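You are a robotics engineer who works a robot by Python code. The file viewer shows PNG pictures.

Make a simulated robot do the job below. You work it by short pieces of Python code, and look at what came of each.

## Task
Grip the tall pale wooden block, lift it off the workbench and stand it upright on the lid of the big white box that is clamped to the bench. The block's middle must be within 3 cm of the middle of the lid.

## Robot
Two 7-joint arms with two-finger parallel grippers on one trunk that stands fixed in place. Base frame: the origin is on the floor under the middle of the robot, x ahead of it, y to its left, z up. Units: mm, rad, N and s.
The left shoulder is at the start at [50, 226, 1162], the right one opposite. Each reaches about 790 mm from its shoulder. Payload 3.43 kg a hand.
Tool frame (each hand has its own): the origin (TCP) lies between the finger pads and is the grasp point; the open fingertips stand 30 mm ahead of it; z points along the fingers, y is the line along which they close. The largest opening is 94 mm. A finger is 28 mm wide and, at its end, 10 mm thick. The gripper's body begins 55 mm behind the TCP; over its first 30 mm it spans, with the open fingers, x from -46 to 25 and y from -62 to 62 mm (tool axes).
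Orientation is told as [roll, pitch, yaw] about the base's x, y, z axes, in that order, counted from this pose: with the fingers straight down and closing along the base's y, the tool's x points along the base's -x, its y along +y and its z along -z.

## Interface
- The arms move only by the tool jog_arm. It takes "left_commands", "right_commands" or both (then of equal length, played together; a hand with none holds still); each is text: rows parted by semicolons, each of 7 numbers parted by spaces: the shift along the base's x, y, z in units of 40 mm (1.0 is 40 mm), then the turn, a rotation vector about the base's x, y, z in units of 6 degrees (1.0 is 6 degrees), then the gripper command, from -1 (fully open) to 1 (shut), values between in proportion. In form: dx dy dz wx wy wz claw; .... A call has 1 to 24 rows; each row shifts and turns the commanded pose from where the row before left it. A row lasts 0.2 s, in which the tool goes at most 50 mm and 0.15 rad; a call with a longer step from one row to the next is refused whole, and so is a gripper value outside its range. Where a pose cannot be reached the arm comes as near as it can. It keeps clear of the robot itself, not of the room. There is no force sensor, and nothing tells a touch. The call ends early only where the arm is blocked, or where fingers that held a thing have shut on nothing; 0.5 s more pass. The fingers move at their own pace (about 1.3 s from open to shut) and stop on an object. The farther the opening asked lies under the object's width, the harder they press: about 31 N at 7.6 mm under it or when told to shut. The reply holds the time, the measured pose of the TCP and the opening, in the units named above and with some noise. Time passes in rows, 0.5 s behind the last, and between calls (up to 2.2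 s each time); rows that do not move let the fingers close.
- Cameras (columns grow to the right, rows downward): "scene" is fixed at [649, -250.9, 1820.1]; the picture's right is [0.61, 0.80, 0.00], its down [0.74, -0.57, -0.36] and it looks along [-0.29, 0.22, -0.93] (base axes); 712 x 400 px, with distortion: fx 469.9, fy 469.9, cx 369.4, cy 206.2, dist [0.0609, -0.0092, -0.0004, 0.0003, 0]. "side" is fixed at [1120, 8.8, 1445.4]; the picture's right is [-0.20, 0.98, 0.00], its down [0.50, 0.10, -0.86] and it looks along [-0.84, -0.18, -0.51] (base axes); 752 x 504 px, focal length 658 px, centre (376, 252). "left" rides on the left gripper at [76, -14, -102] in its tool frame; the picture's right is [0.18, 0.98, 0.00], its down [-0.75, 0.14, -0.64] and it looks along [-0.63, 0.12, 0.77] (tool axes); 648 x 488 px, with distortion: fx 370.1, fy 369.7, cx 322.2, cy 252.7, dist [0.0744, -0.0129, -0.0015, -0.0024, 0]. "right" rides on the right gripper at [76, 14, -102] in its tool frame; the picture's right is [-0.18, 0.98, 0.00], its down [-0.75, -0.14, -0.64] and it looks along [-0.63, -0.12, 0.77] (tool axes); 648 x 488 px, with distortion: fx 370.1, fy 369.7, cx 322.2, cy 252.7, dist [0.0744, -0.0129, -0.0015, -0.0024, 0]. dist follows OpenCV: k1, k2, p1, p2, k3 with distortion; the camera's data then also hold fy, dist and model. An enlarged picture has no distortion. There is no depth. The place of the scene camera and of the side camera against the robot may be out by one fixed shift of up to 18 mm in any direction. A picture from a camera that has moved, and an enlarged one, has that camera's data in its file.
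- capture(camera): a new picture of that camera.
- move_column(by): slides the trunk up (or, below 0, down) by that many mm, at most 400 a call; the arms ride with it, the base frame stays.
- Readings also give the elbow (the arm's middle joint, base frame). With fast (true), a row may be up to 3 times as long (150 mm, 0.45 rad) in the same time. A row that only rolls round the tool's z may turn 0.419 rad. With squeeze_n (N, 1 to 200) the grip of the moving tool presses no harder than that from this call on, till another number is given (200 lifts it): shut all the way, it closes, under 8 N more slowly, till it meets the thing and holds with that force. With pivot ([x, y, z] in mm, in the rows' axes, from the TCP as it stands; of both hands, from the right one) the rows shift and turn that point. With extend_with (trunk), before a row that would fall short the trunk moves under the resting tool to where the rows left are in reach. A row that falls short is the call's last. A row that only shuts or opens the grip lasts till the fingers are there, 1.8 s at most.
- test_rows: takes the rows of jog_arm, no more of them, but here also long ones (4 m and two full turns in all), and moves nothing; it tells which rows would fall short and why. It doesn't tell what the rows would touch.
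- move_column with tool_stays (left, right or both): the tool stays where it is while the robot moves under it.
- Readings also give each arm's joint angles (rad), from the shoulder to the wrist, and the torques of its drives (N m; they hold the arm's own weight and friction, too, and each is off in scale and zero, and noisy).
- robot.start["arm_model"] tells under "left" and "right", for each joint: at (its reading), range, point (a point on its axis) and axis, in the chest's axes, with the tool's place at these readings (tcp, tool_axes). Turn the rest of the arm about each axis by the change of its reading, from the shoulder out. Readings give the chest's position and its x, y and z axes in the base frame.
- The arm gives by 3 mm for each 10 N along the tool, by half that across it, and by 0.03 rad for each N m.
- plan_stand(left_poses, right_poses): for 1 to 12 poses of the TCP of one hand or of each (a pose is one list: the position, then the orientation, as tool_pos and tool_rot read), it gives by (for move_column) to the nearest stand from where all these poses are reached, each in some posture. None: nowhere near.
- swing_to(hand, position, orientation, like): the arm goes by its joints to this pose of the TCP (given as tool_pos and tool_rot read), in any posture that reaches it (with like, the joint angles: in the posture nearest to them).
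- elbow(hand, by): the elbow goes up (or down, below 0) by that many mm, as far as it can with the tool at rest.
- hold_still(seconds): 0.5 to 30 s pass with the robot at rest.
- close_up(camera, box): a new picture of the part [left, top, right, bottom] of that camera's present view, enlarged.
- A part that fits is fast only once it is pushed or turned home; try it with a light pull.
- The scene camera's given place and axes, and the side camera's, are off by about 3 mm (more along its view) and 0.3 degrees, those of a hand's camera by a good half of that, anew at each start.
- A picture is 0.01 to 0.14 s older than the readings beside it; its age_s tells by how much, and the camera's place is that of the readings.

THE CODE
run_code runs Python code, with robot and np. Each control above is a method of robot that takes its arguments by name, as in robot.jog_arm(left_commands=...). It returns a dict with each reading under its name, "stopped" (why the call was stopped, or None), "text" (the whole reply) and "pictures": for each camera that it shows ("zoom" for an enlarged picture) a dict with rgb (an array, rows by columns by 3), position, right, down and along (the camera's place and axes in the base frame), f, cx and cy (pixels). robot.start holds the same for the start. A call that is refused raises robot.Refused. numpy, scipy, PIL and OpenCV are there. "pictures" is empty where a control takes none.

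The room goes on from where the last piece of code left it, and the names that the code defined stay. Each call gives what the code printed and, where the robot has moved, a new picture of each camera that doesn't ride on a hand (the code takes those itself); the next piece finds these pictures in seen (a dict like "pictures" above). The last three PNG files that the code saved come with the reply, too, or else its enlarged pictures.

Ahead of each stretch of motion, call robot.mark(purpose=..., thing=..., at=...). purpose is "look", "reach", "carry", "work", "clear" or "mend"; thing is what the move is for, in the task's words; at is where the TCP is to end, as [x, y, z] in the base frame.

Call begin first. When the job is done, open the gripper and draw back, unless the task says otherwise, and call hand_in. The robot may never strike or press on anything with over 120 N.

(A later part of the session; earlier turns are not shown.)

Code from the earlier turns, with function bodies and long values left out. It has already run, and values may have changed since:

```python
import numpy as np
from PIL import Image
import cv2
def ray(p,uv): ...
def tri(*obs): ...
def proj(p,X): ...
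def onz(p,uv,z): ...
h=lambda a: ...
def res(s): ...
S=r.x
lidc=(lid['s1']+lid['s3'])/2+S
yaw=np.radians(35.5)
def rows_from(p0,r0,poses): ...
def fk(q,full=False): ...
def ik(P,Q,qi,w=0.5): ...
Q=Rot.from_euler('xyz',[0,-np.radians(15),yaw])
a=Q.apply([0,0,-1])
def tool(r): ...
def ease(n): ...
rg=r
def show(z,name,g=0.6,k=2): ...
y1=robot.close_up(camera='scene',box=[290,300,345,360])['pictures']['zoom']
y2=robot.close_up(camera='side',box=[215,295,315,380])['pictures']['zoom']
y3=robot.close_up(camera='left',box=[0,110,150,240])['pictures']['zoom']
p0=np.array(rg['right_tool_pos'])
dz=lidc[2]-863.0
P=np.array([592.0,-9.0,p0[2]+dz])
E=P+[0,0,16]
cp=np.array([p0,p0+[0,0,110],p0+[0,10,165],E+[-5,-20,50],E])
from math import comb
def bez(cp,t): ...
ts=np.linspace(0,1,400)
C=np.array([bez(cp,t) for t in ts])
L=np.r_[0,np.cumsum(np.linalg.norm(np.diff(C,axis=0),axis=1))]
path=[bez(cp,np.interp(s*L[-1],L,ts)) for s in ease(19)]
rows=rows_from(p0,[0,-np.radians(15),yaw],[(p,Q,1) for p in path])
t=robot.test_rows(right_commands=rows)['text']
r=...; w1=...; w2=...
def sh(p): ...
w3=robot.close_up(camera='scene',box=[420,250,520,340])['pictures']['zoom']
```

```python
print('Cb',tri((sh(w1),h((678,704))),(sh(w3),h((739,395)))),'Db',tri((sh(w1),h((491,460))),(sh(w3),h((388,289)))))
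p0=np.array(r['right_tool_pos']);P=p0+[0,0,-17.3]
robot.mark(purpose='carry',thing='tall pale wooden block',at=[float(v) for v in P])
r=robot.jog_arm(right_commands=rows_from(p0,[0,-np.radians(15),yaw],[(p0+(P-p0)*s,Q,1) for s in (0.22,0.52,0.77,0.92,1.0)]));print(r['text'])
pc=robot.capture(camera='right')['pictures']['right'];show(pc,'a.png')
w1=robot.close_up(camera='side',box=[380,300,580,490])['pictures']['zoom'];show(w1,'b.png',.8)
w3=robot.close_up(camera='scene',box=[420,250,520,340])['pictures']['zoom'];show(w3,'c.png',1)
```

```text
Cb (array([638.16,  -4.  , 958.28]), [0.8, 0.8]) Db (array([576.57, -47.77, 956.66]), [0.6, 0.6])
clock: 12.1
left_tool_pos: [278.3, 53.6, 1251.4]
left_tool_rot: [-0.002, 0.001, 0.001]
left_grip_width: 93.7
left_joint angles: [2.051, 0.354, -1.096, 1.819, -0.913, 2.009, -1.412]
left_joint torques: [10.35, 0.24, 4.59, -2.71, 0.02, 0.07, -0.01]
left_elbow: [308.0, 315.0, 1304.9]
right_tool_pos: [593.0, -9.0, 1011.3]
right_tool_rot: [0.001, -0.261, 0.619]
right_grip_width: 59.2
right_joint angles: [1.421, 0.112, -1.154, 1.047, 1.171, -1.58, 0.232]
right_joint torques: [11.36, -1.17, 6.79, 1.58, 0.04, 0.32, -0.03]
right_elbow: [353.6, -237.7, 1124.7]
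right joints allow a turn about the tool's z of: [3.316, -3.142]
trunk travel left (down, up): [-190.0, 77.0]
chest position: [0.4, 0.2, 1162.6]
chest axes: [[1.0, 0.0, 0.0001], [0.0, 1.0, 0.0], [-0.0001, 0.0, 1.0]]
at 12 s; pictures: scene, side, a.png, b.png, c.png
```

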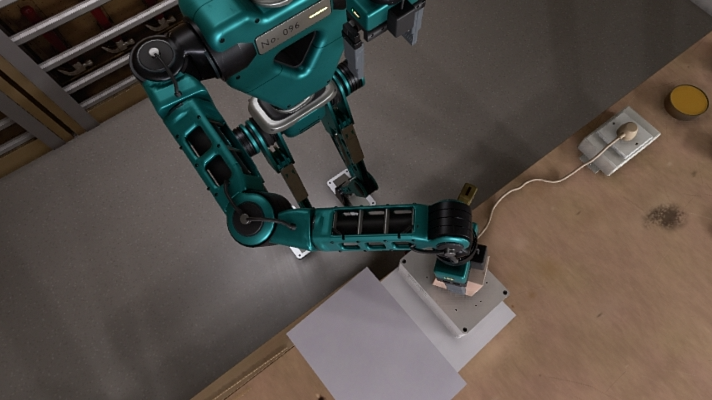

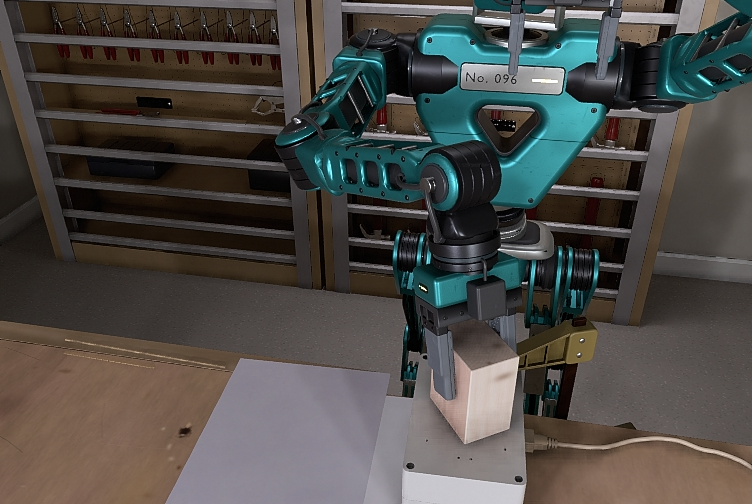

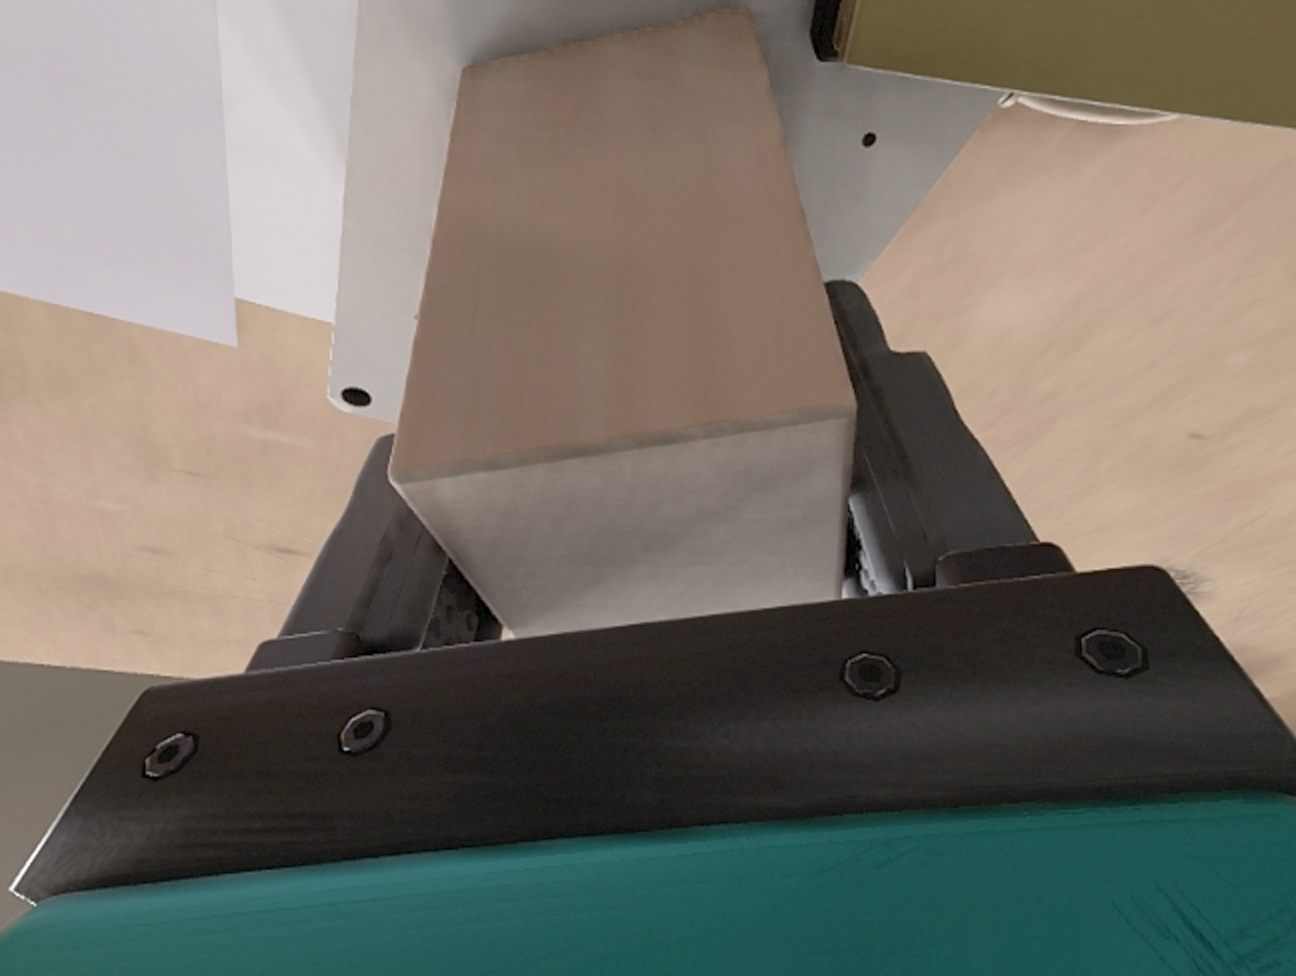

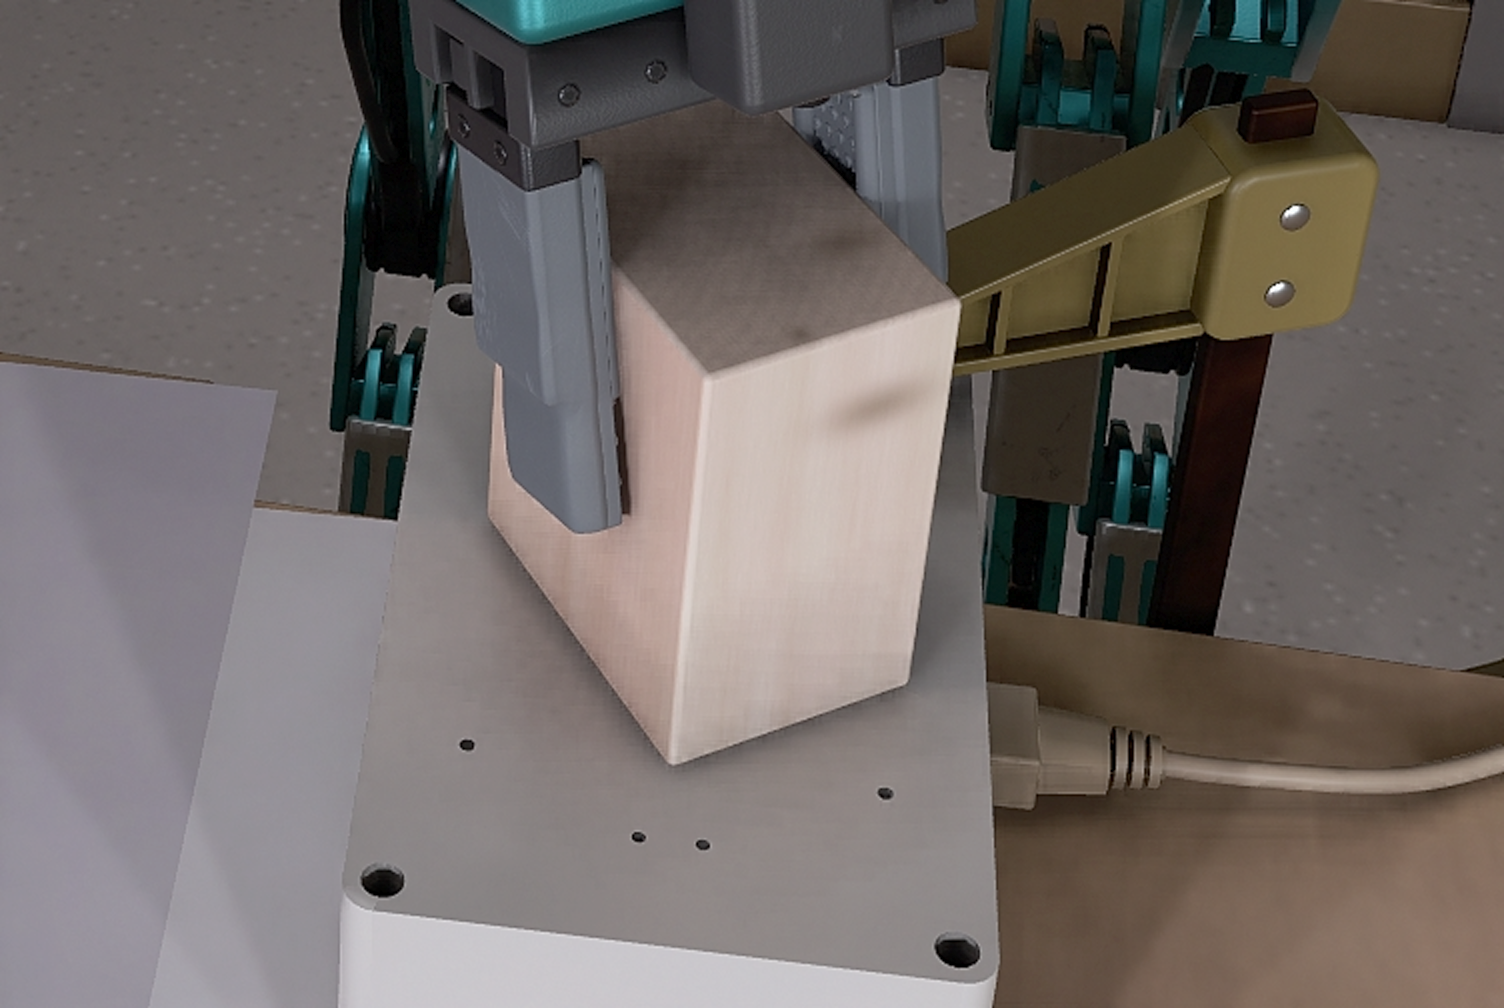

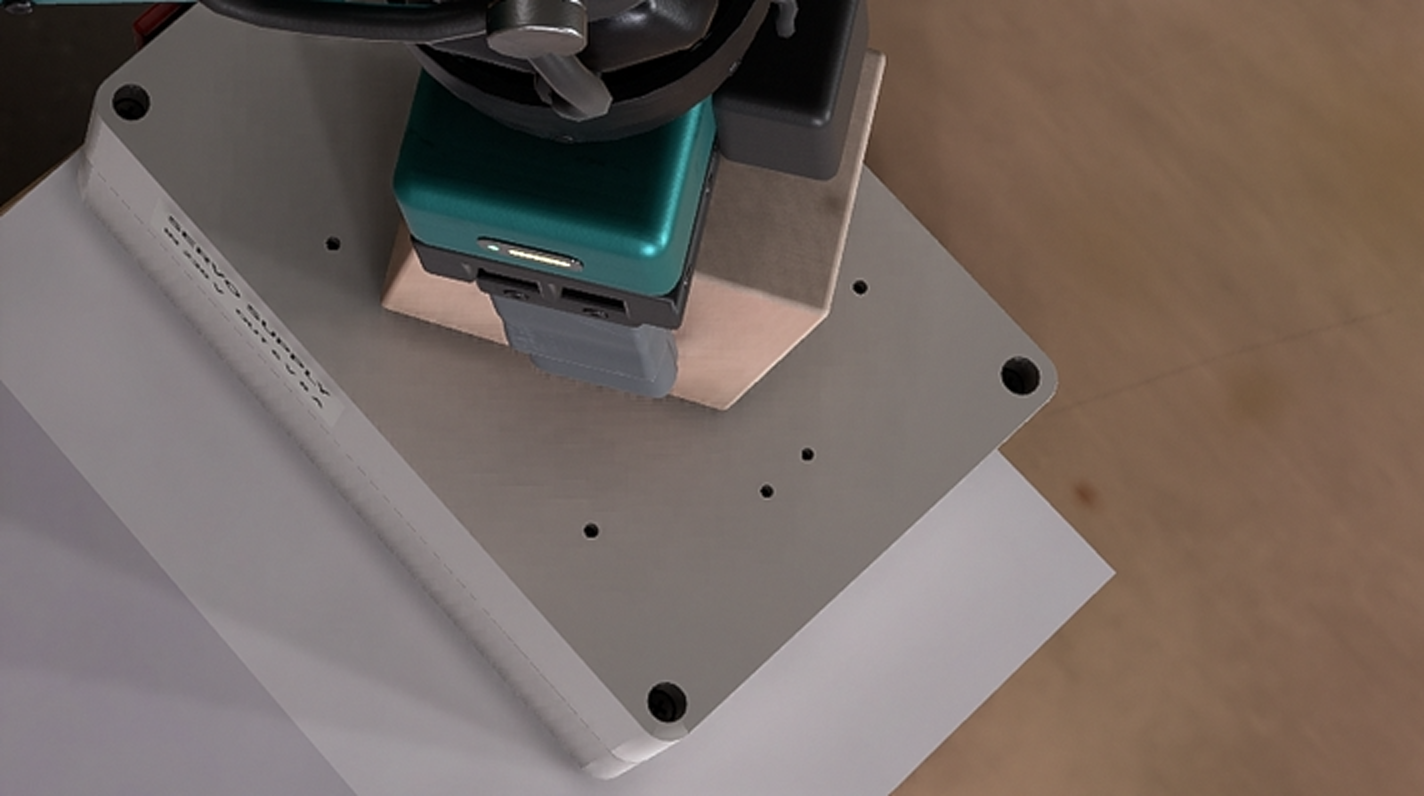

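```python
cb=tri((sh(w1),h((673,766))),(sh(w3),h((726,411))))[0];db=tri((sh(w1),h((488,518))),(sh(w3),h((381,305))))[0];print(cb,db)
assert max(cb[2],db[2])<943.5
p0=np.array(r['right_tool_pos']);E=p0-a*135
rows=rows_from(p0,[0,-np.radians(15),yaw],[(p0,Q,-1)]+[(p0+(E-p0)*s,Q,-1) for s in ease(7)])
t=robot.test_rows(right_commands=rows)['text'];print(t)
if 'every row' in t:
    robot.mark(purpose='clear',thing='tall pale wooden block',at=[float(v) for v in E])
    r=robot.jog_arm(right_commands=rows);print(r['text'])
    w1=robot.close_up(camera='side',box=[380,300,580,490])['pictures']['zoom'];show(w1,'a.png',.8)
    w3=robot.close_up(camera='scene',box=[420,250,520,340])['pictures']['zoom'];show(w3,'b.png',1)
    w2=robot.close_up(camera='left',box=[170,160,370,320])['pictures']['zoom'];show(w2,'c.png',.7)
```

```text
[638.76  -3.84 942.33] [577.   -47.58 941.01]
every row is in reach
clock: 14.8
left_tool_pos: [278.3, 53.6, 1251.4]
left_tool_rot: [0.0, 0.001, -0.001]
left_grip_width: 93.7
left_joint angles: [2.051, 0.354, -1.096, 1.817, -0.913, 2.011, -1.412]
left_joint torques: [10.65, -0.24, 4.65, -3.01, 0.04, 0.1, -0.02]
left_elbow: [306.7, 313.1, 1301.2]
right_tool_pos: [564.1, -29.5, 1140.2]
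right_tool_rot: [-0.001, -0.261, 0.618]
right_grip_width: 94.1
right_joint angles: [1.632, 0.155, -1.066, 1.114, 1.306, -1.806, 0.281]
right_joint torques: [11.76, -0.37, 7.7, 1.02, -0.01, 0.14, -0.06]
right_elbow: [349.4, -257.7, 1189.9]
right joints allow a turn about the tool's z of: [2.793, -3.316]
trunk travel left (down, up): [-190.0, 77.0]
chest position: [0.5, 0.1, 1162.1]
chest axes: [[1.0, 0.0, 0.0], [0.0, 1.0, 0.0001], [0.0, -0.0001, 1.0]]
at 15 s; pictures: scene, side, a.png, b.png, c.png
```

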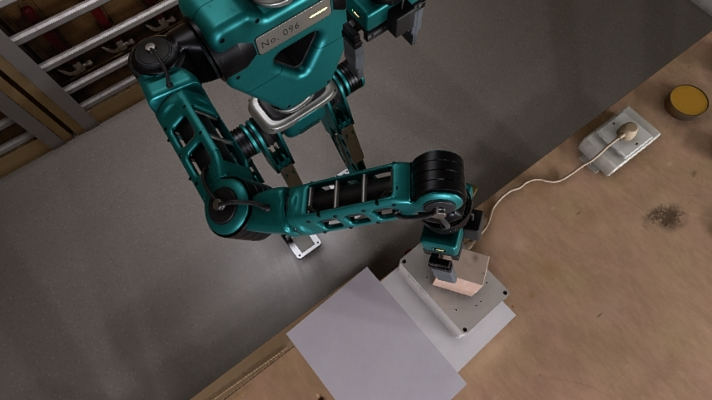

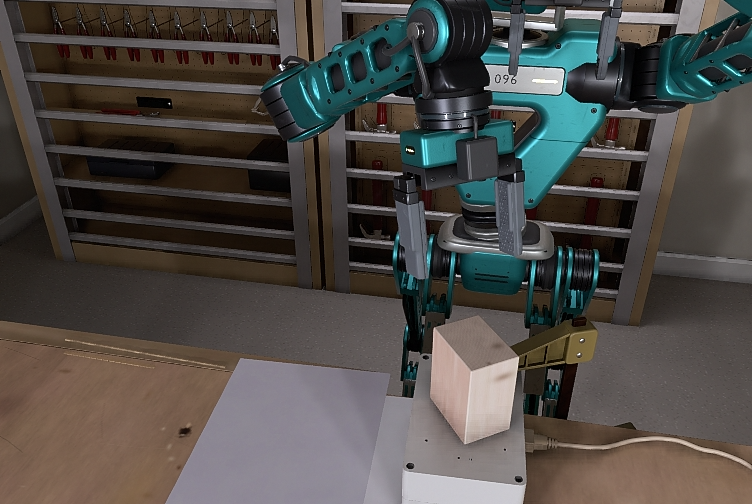

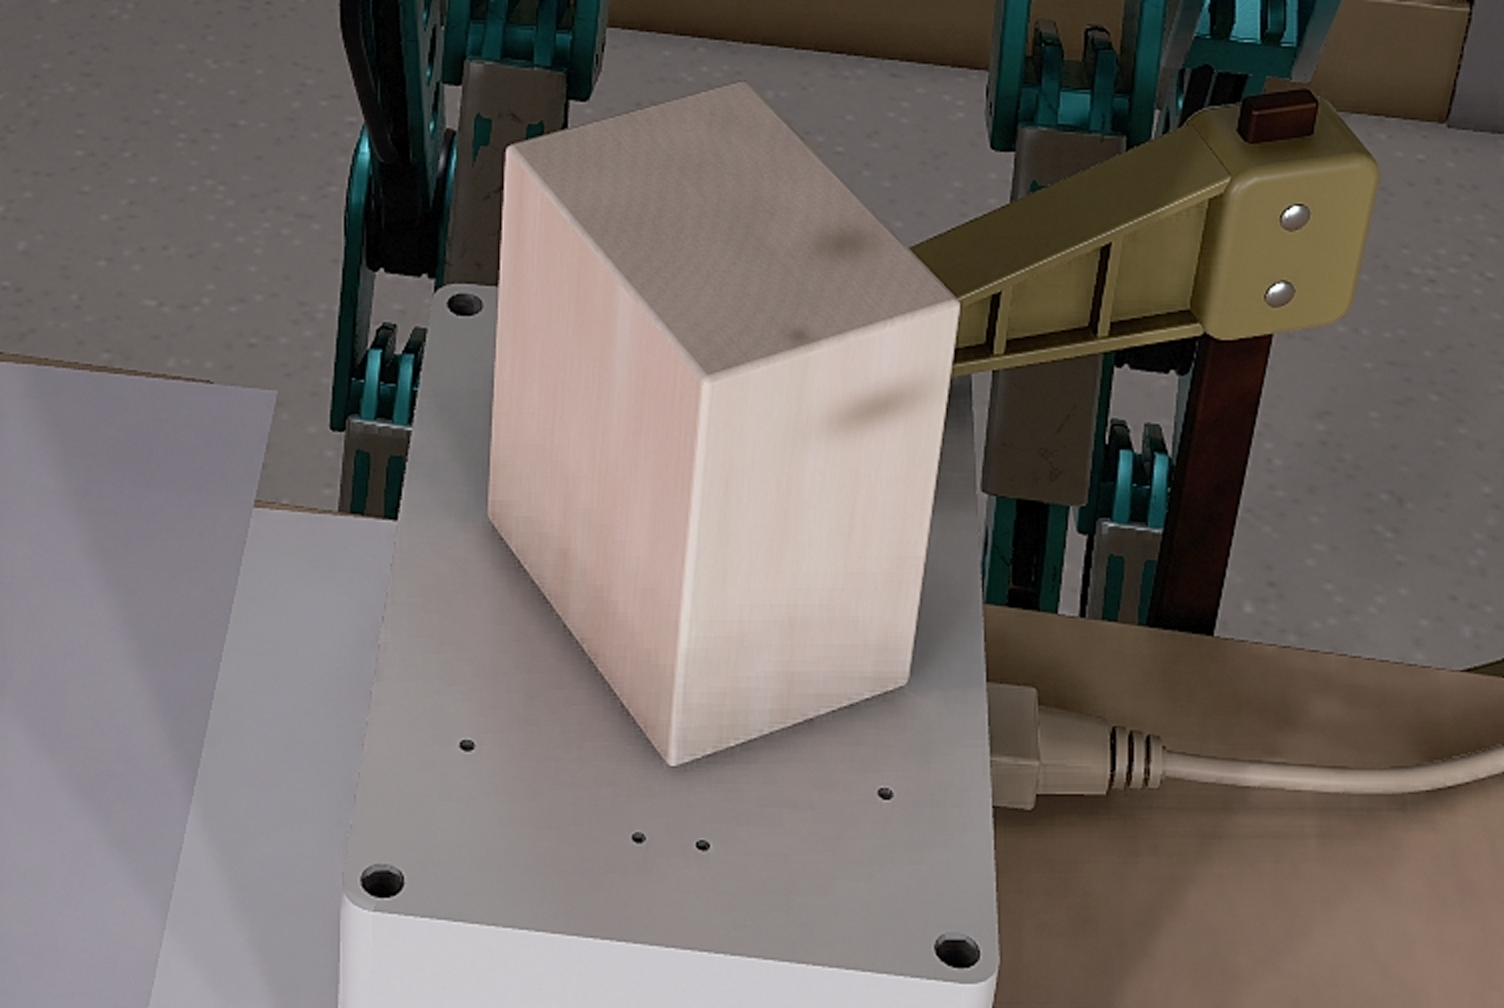

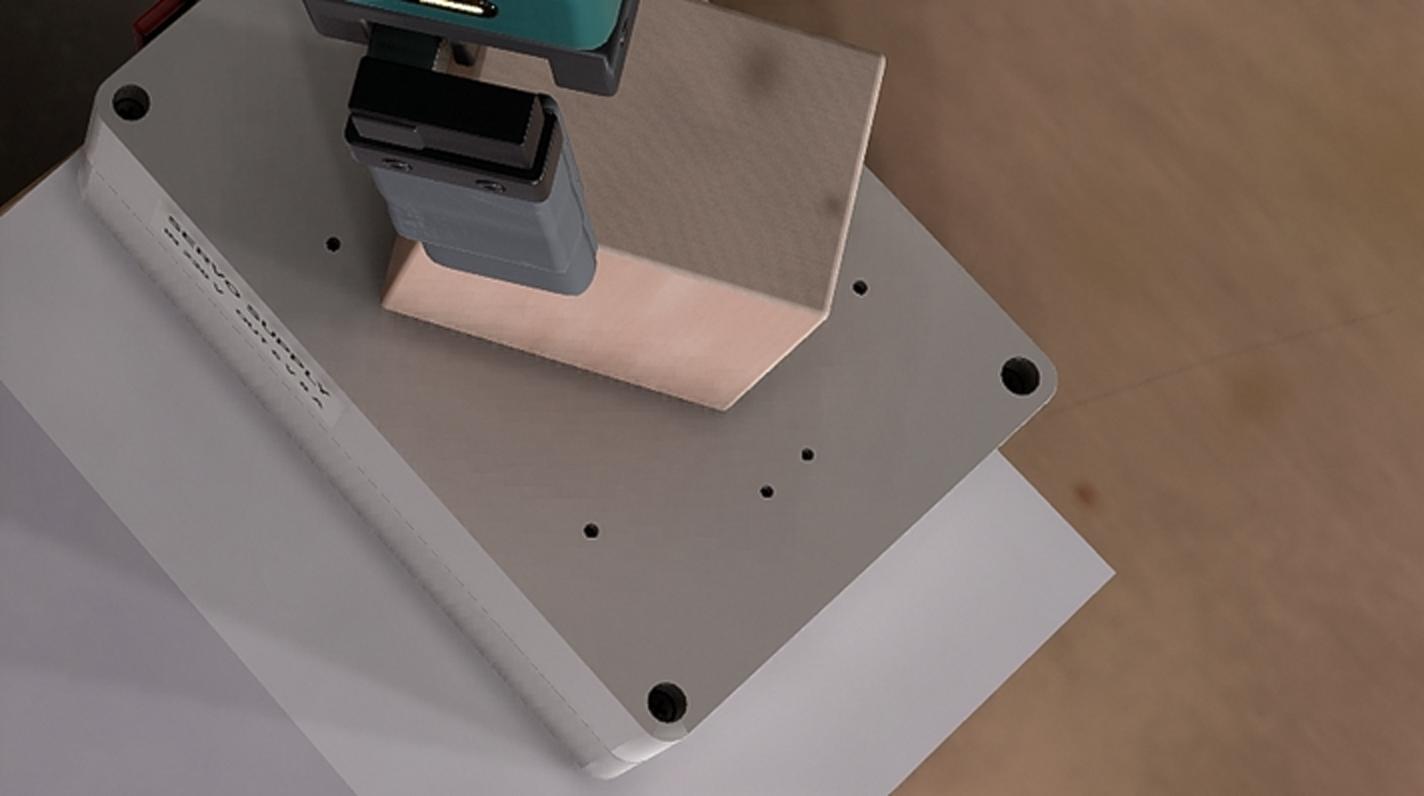

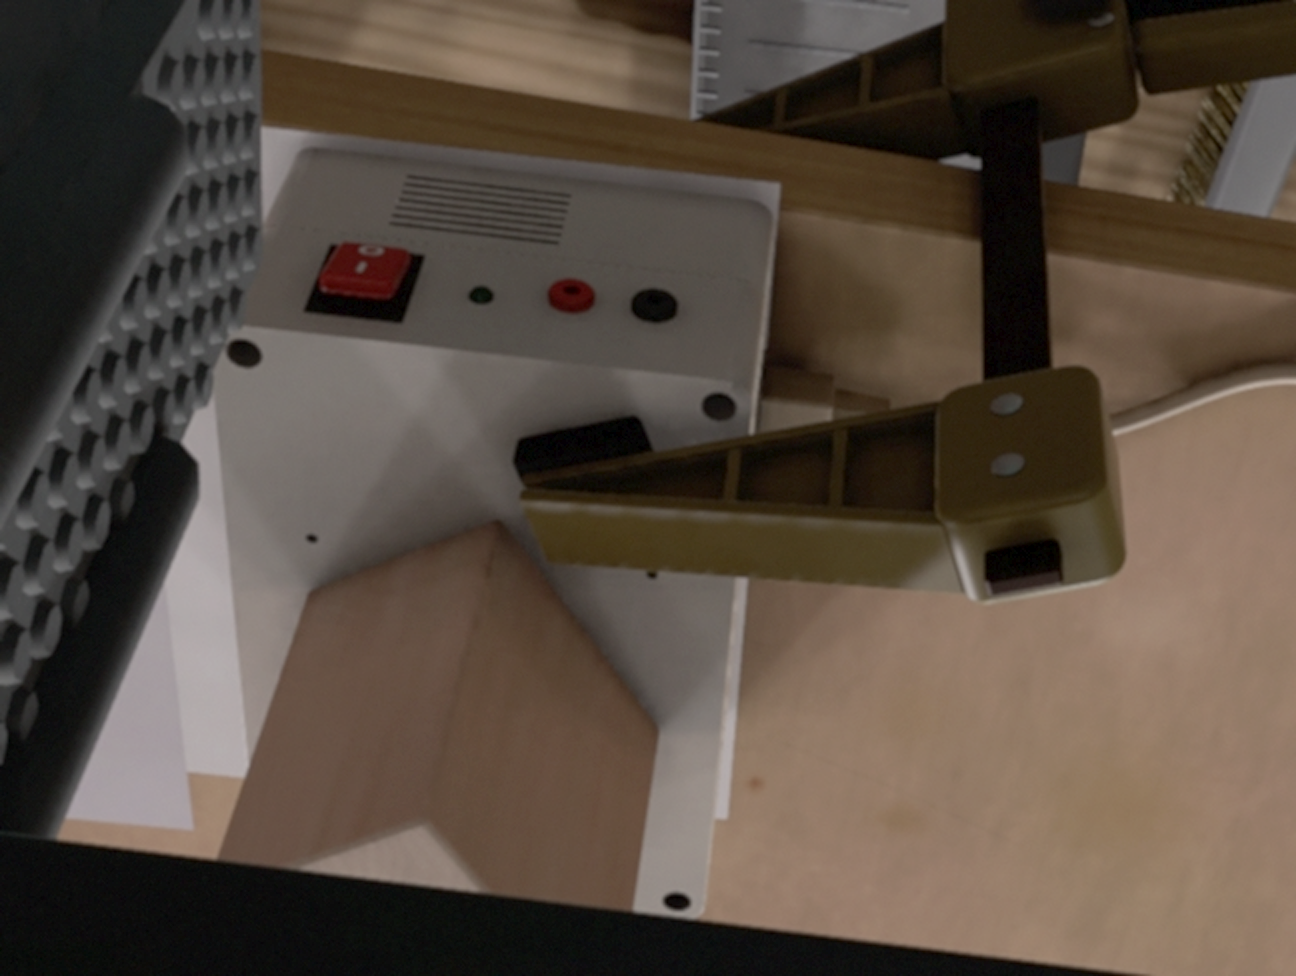

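```python
bc=(onz(sh(w1),h((488,518)),941.3)+onz(sh(w1),h((908,684)),941.3))/2
lc=(onz(sh(w1),h((464,303)),941.3)+onz(sh(w1),h((957,950)),941.3))/2
print(bc,lc,np.linalg.norm(bc-lc))
```

```text
[591.78  -3.3  941.3 ] [590.02  -5.17 941.3 ] 2.575518764117447
at 15 s; pictures: none, as the robot has not moved
```

Request:
hand_in()

```text
Handed in.
```

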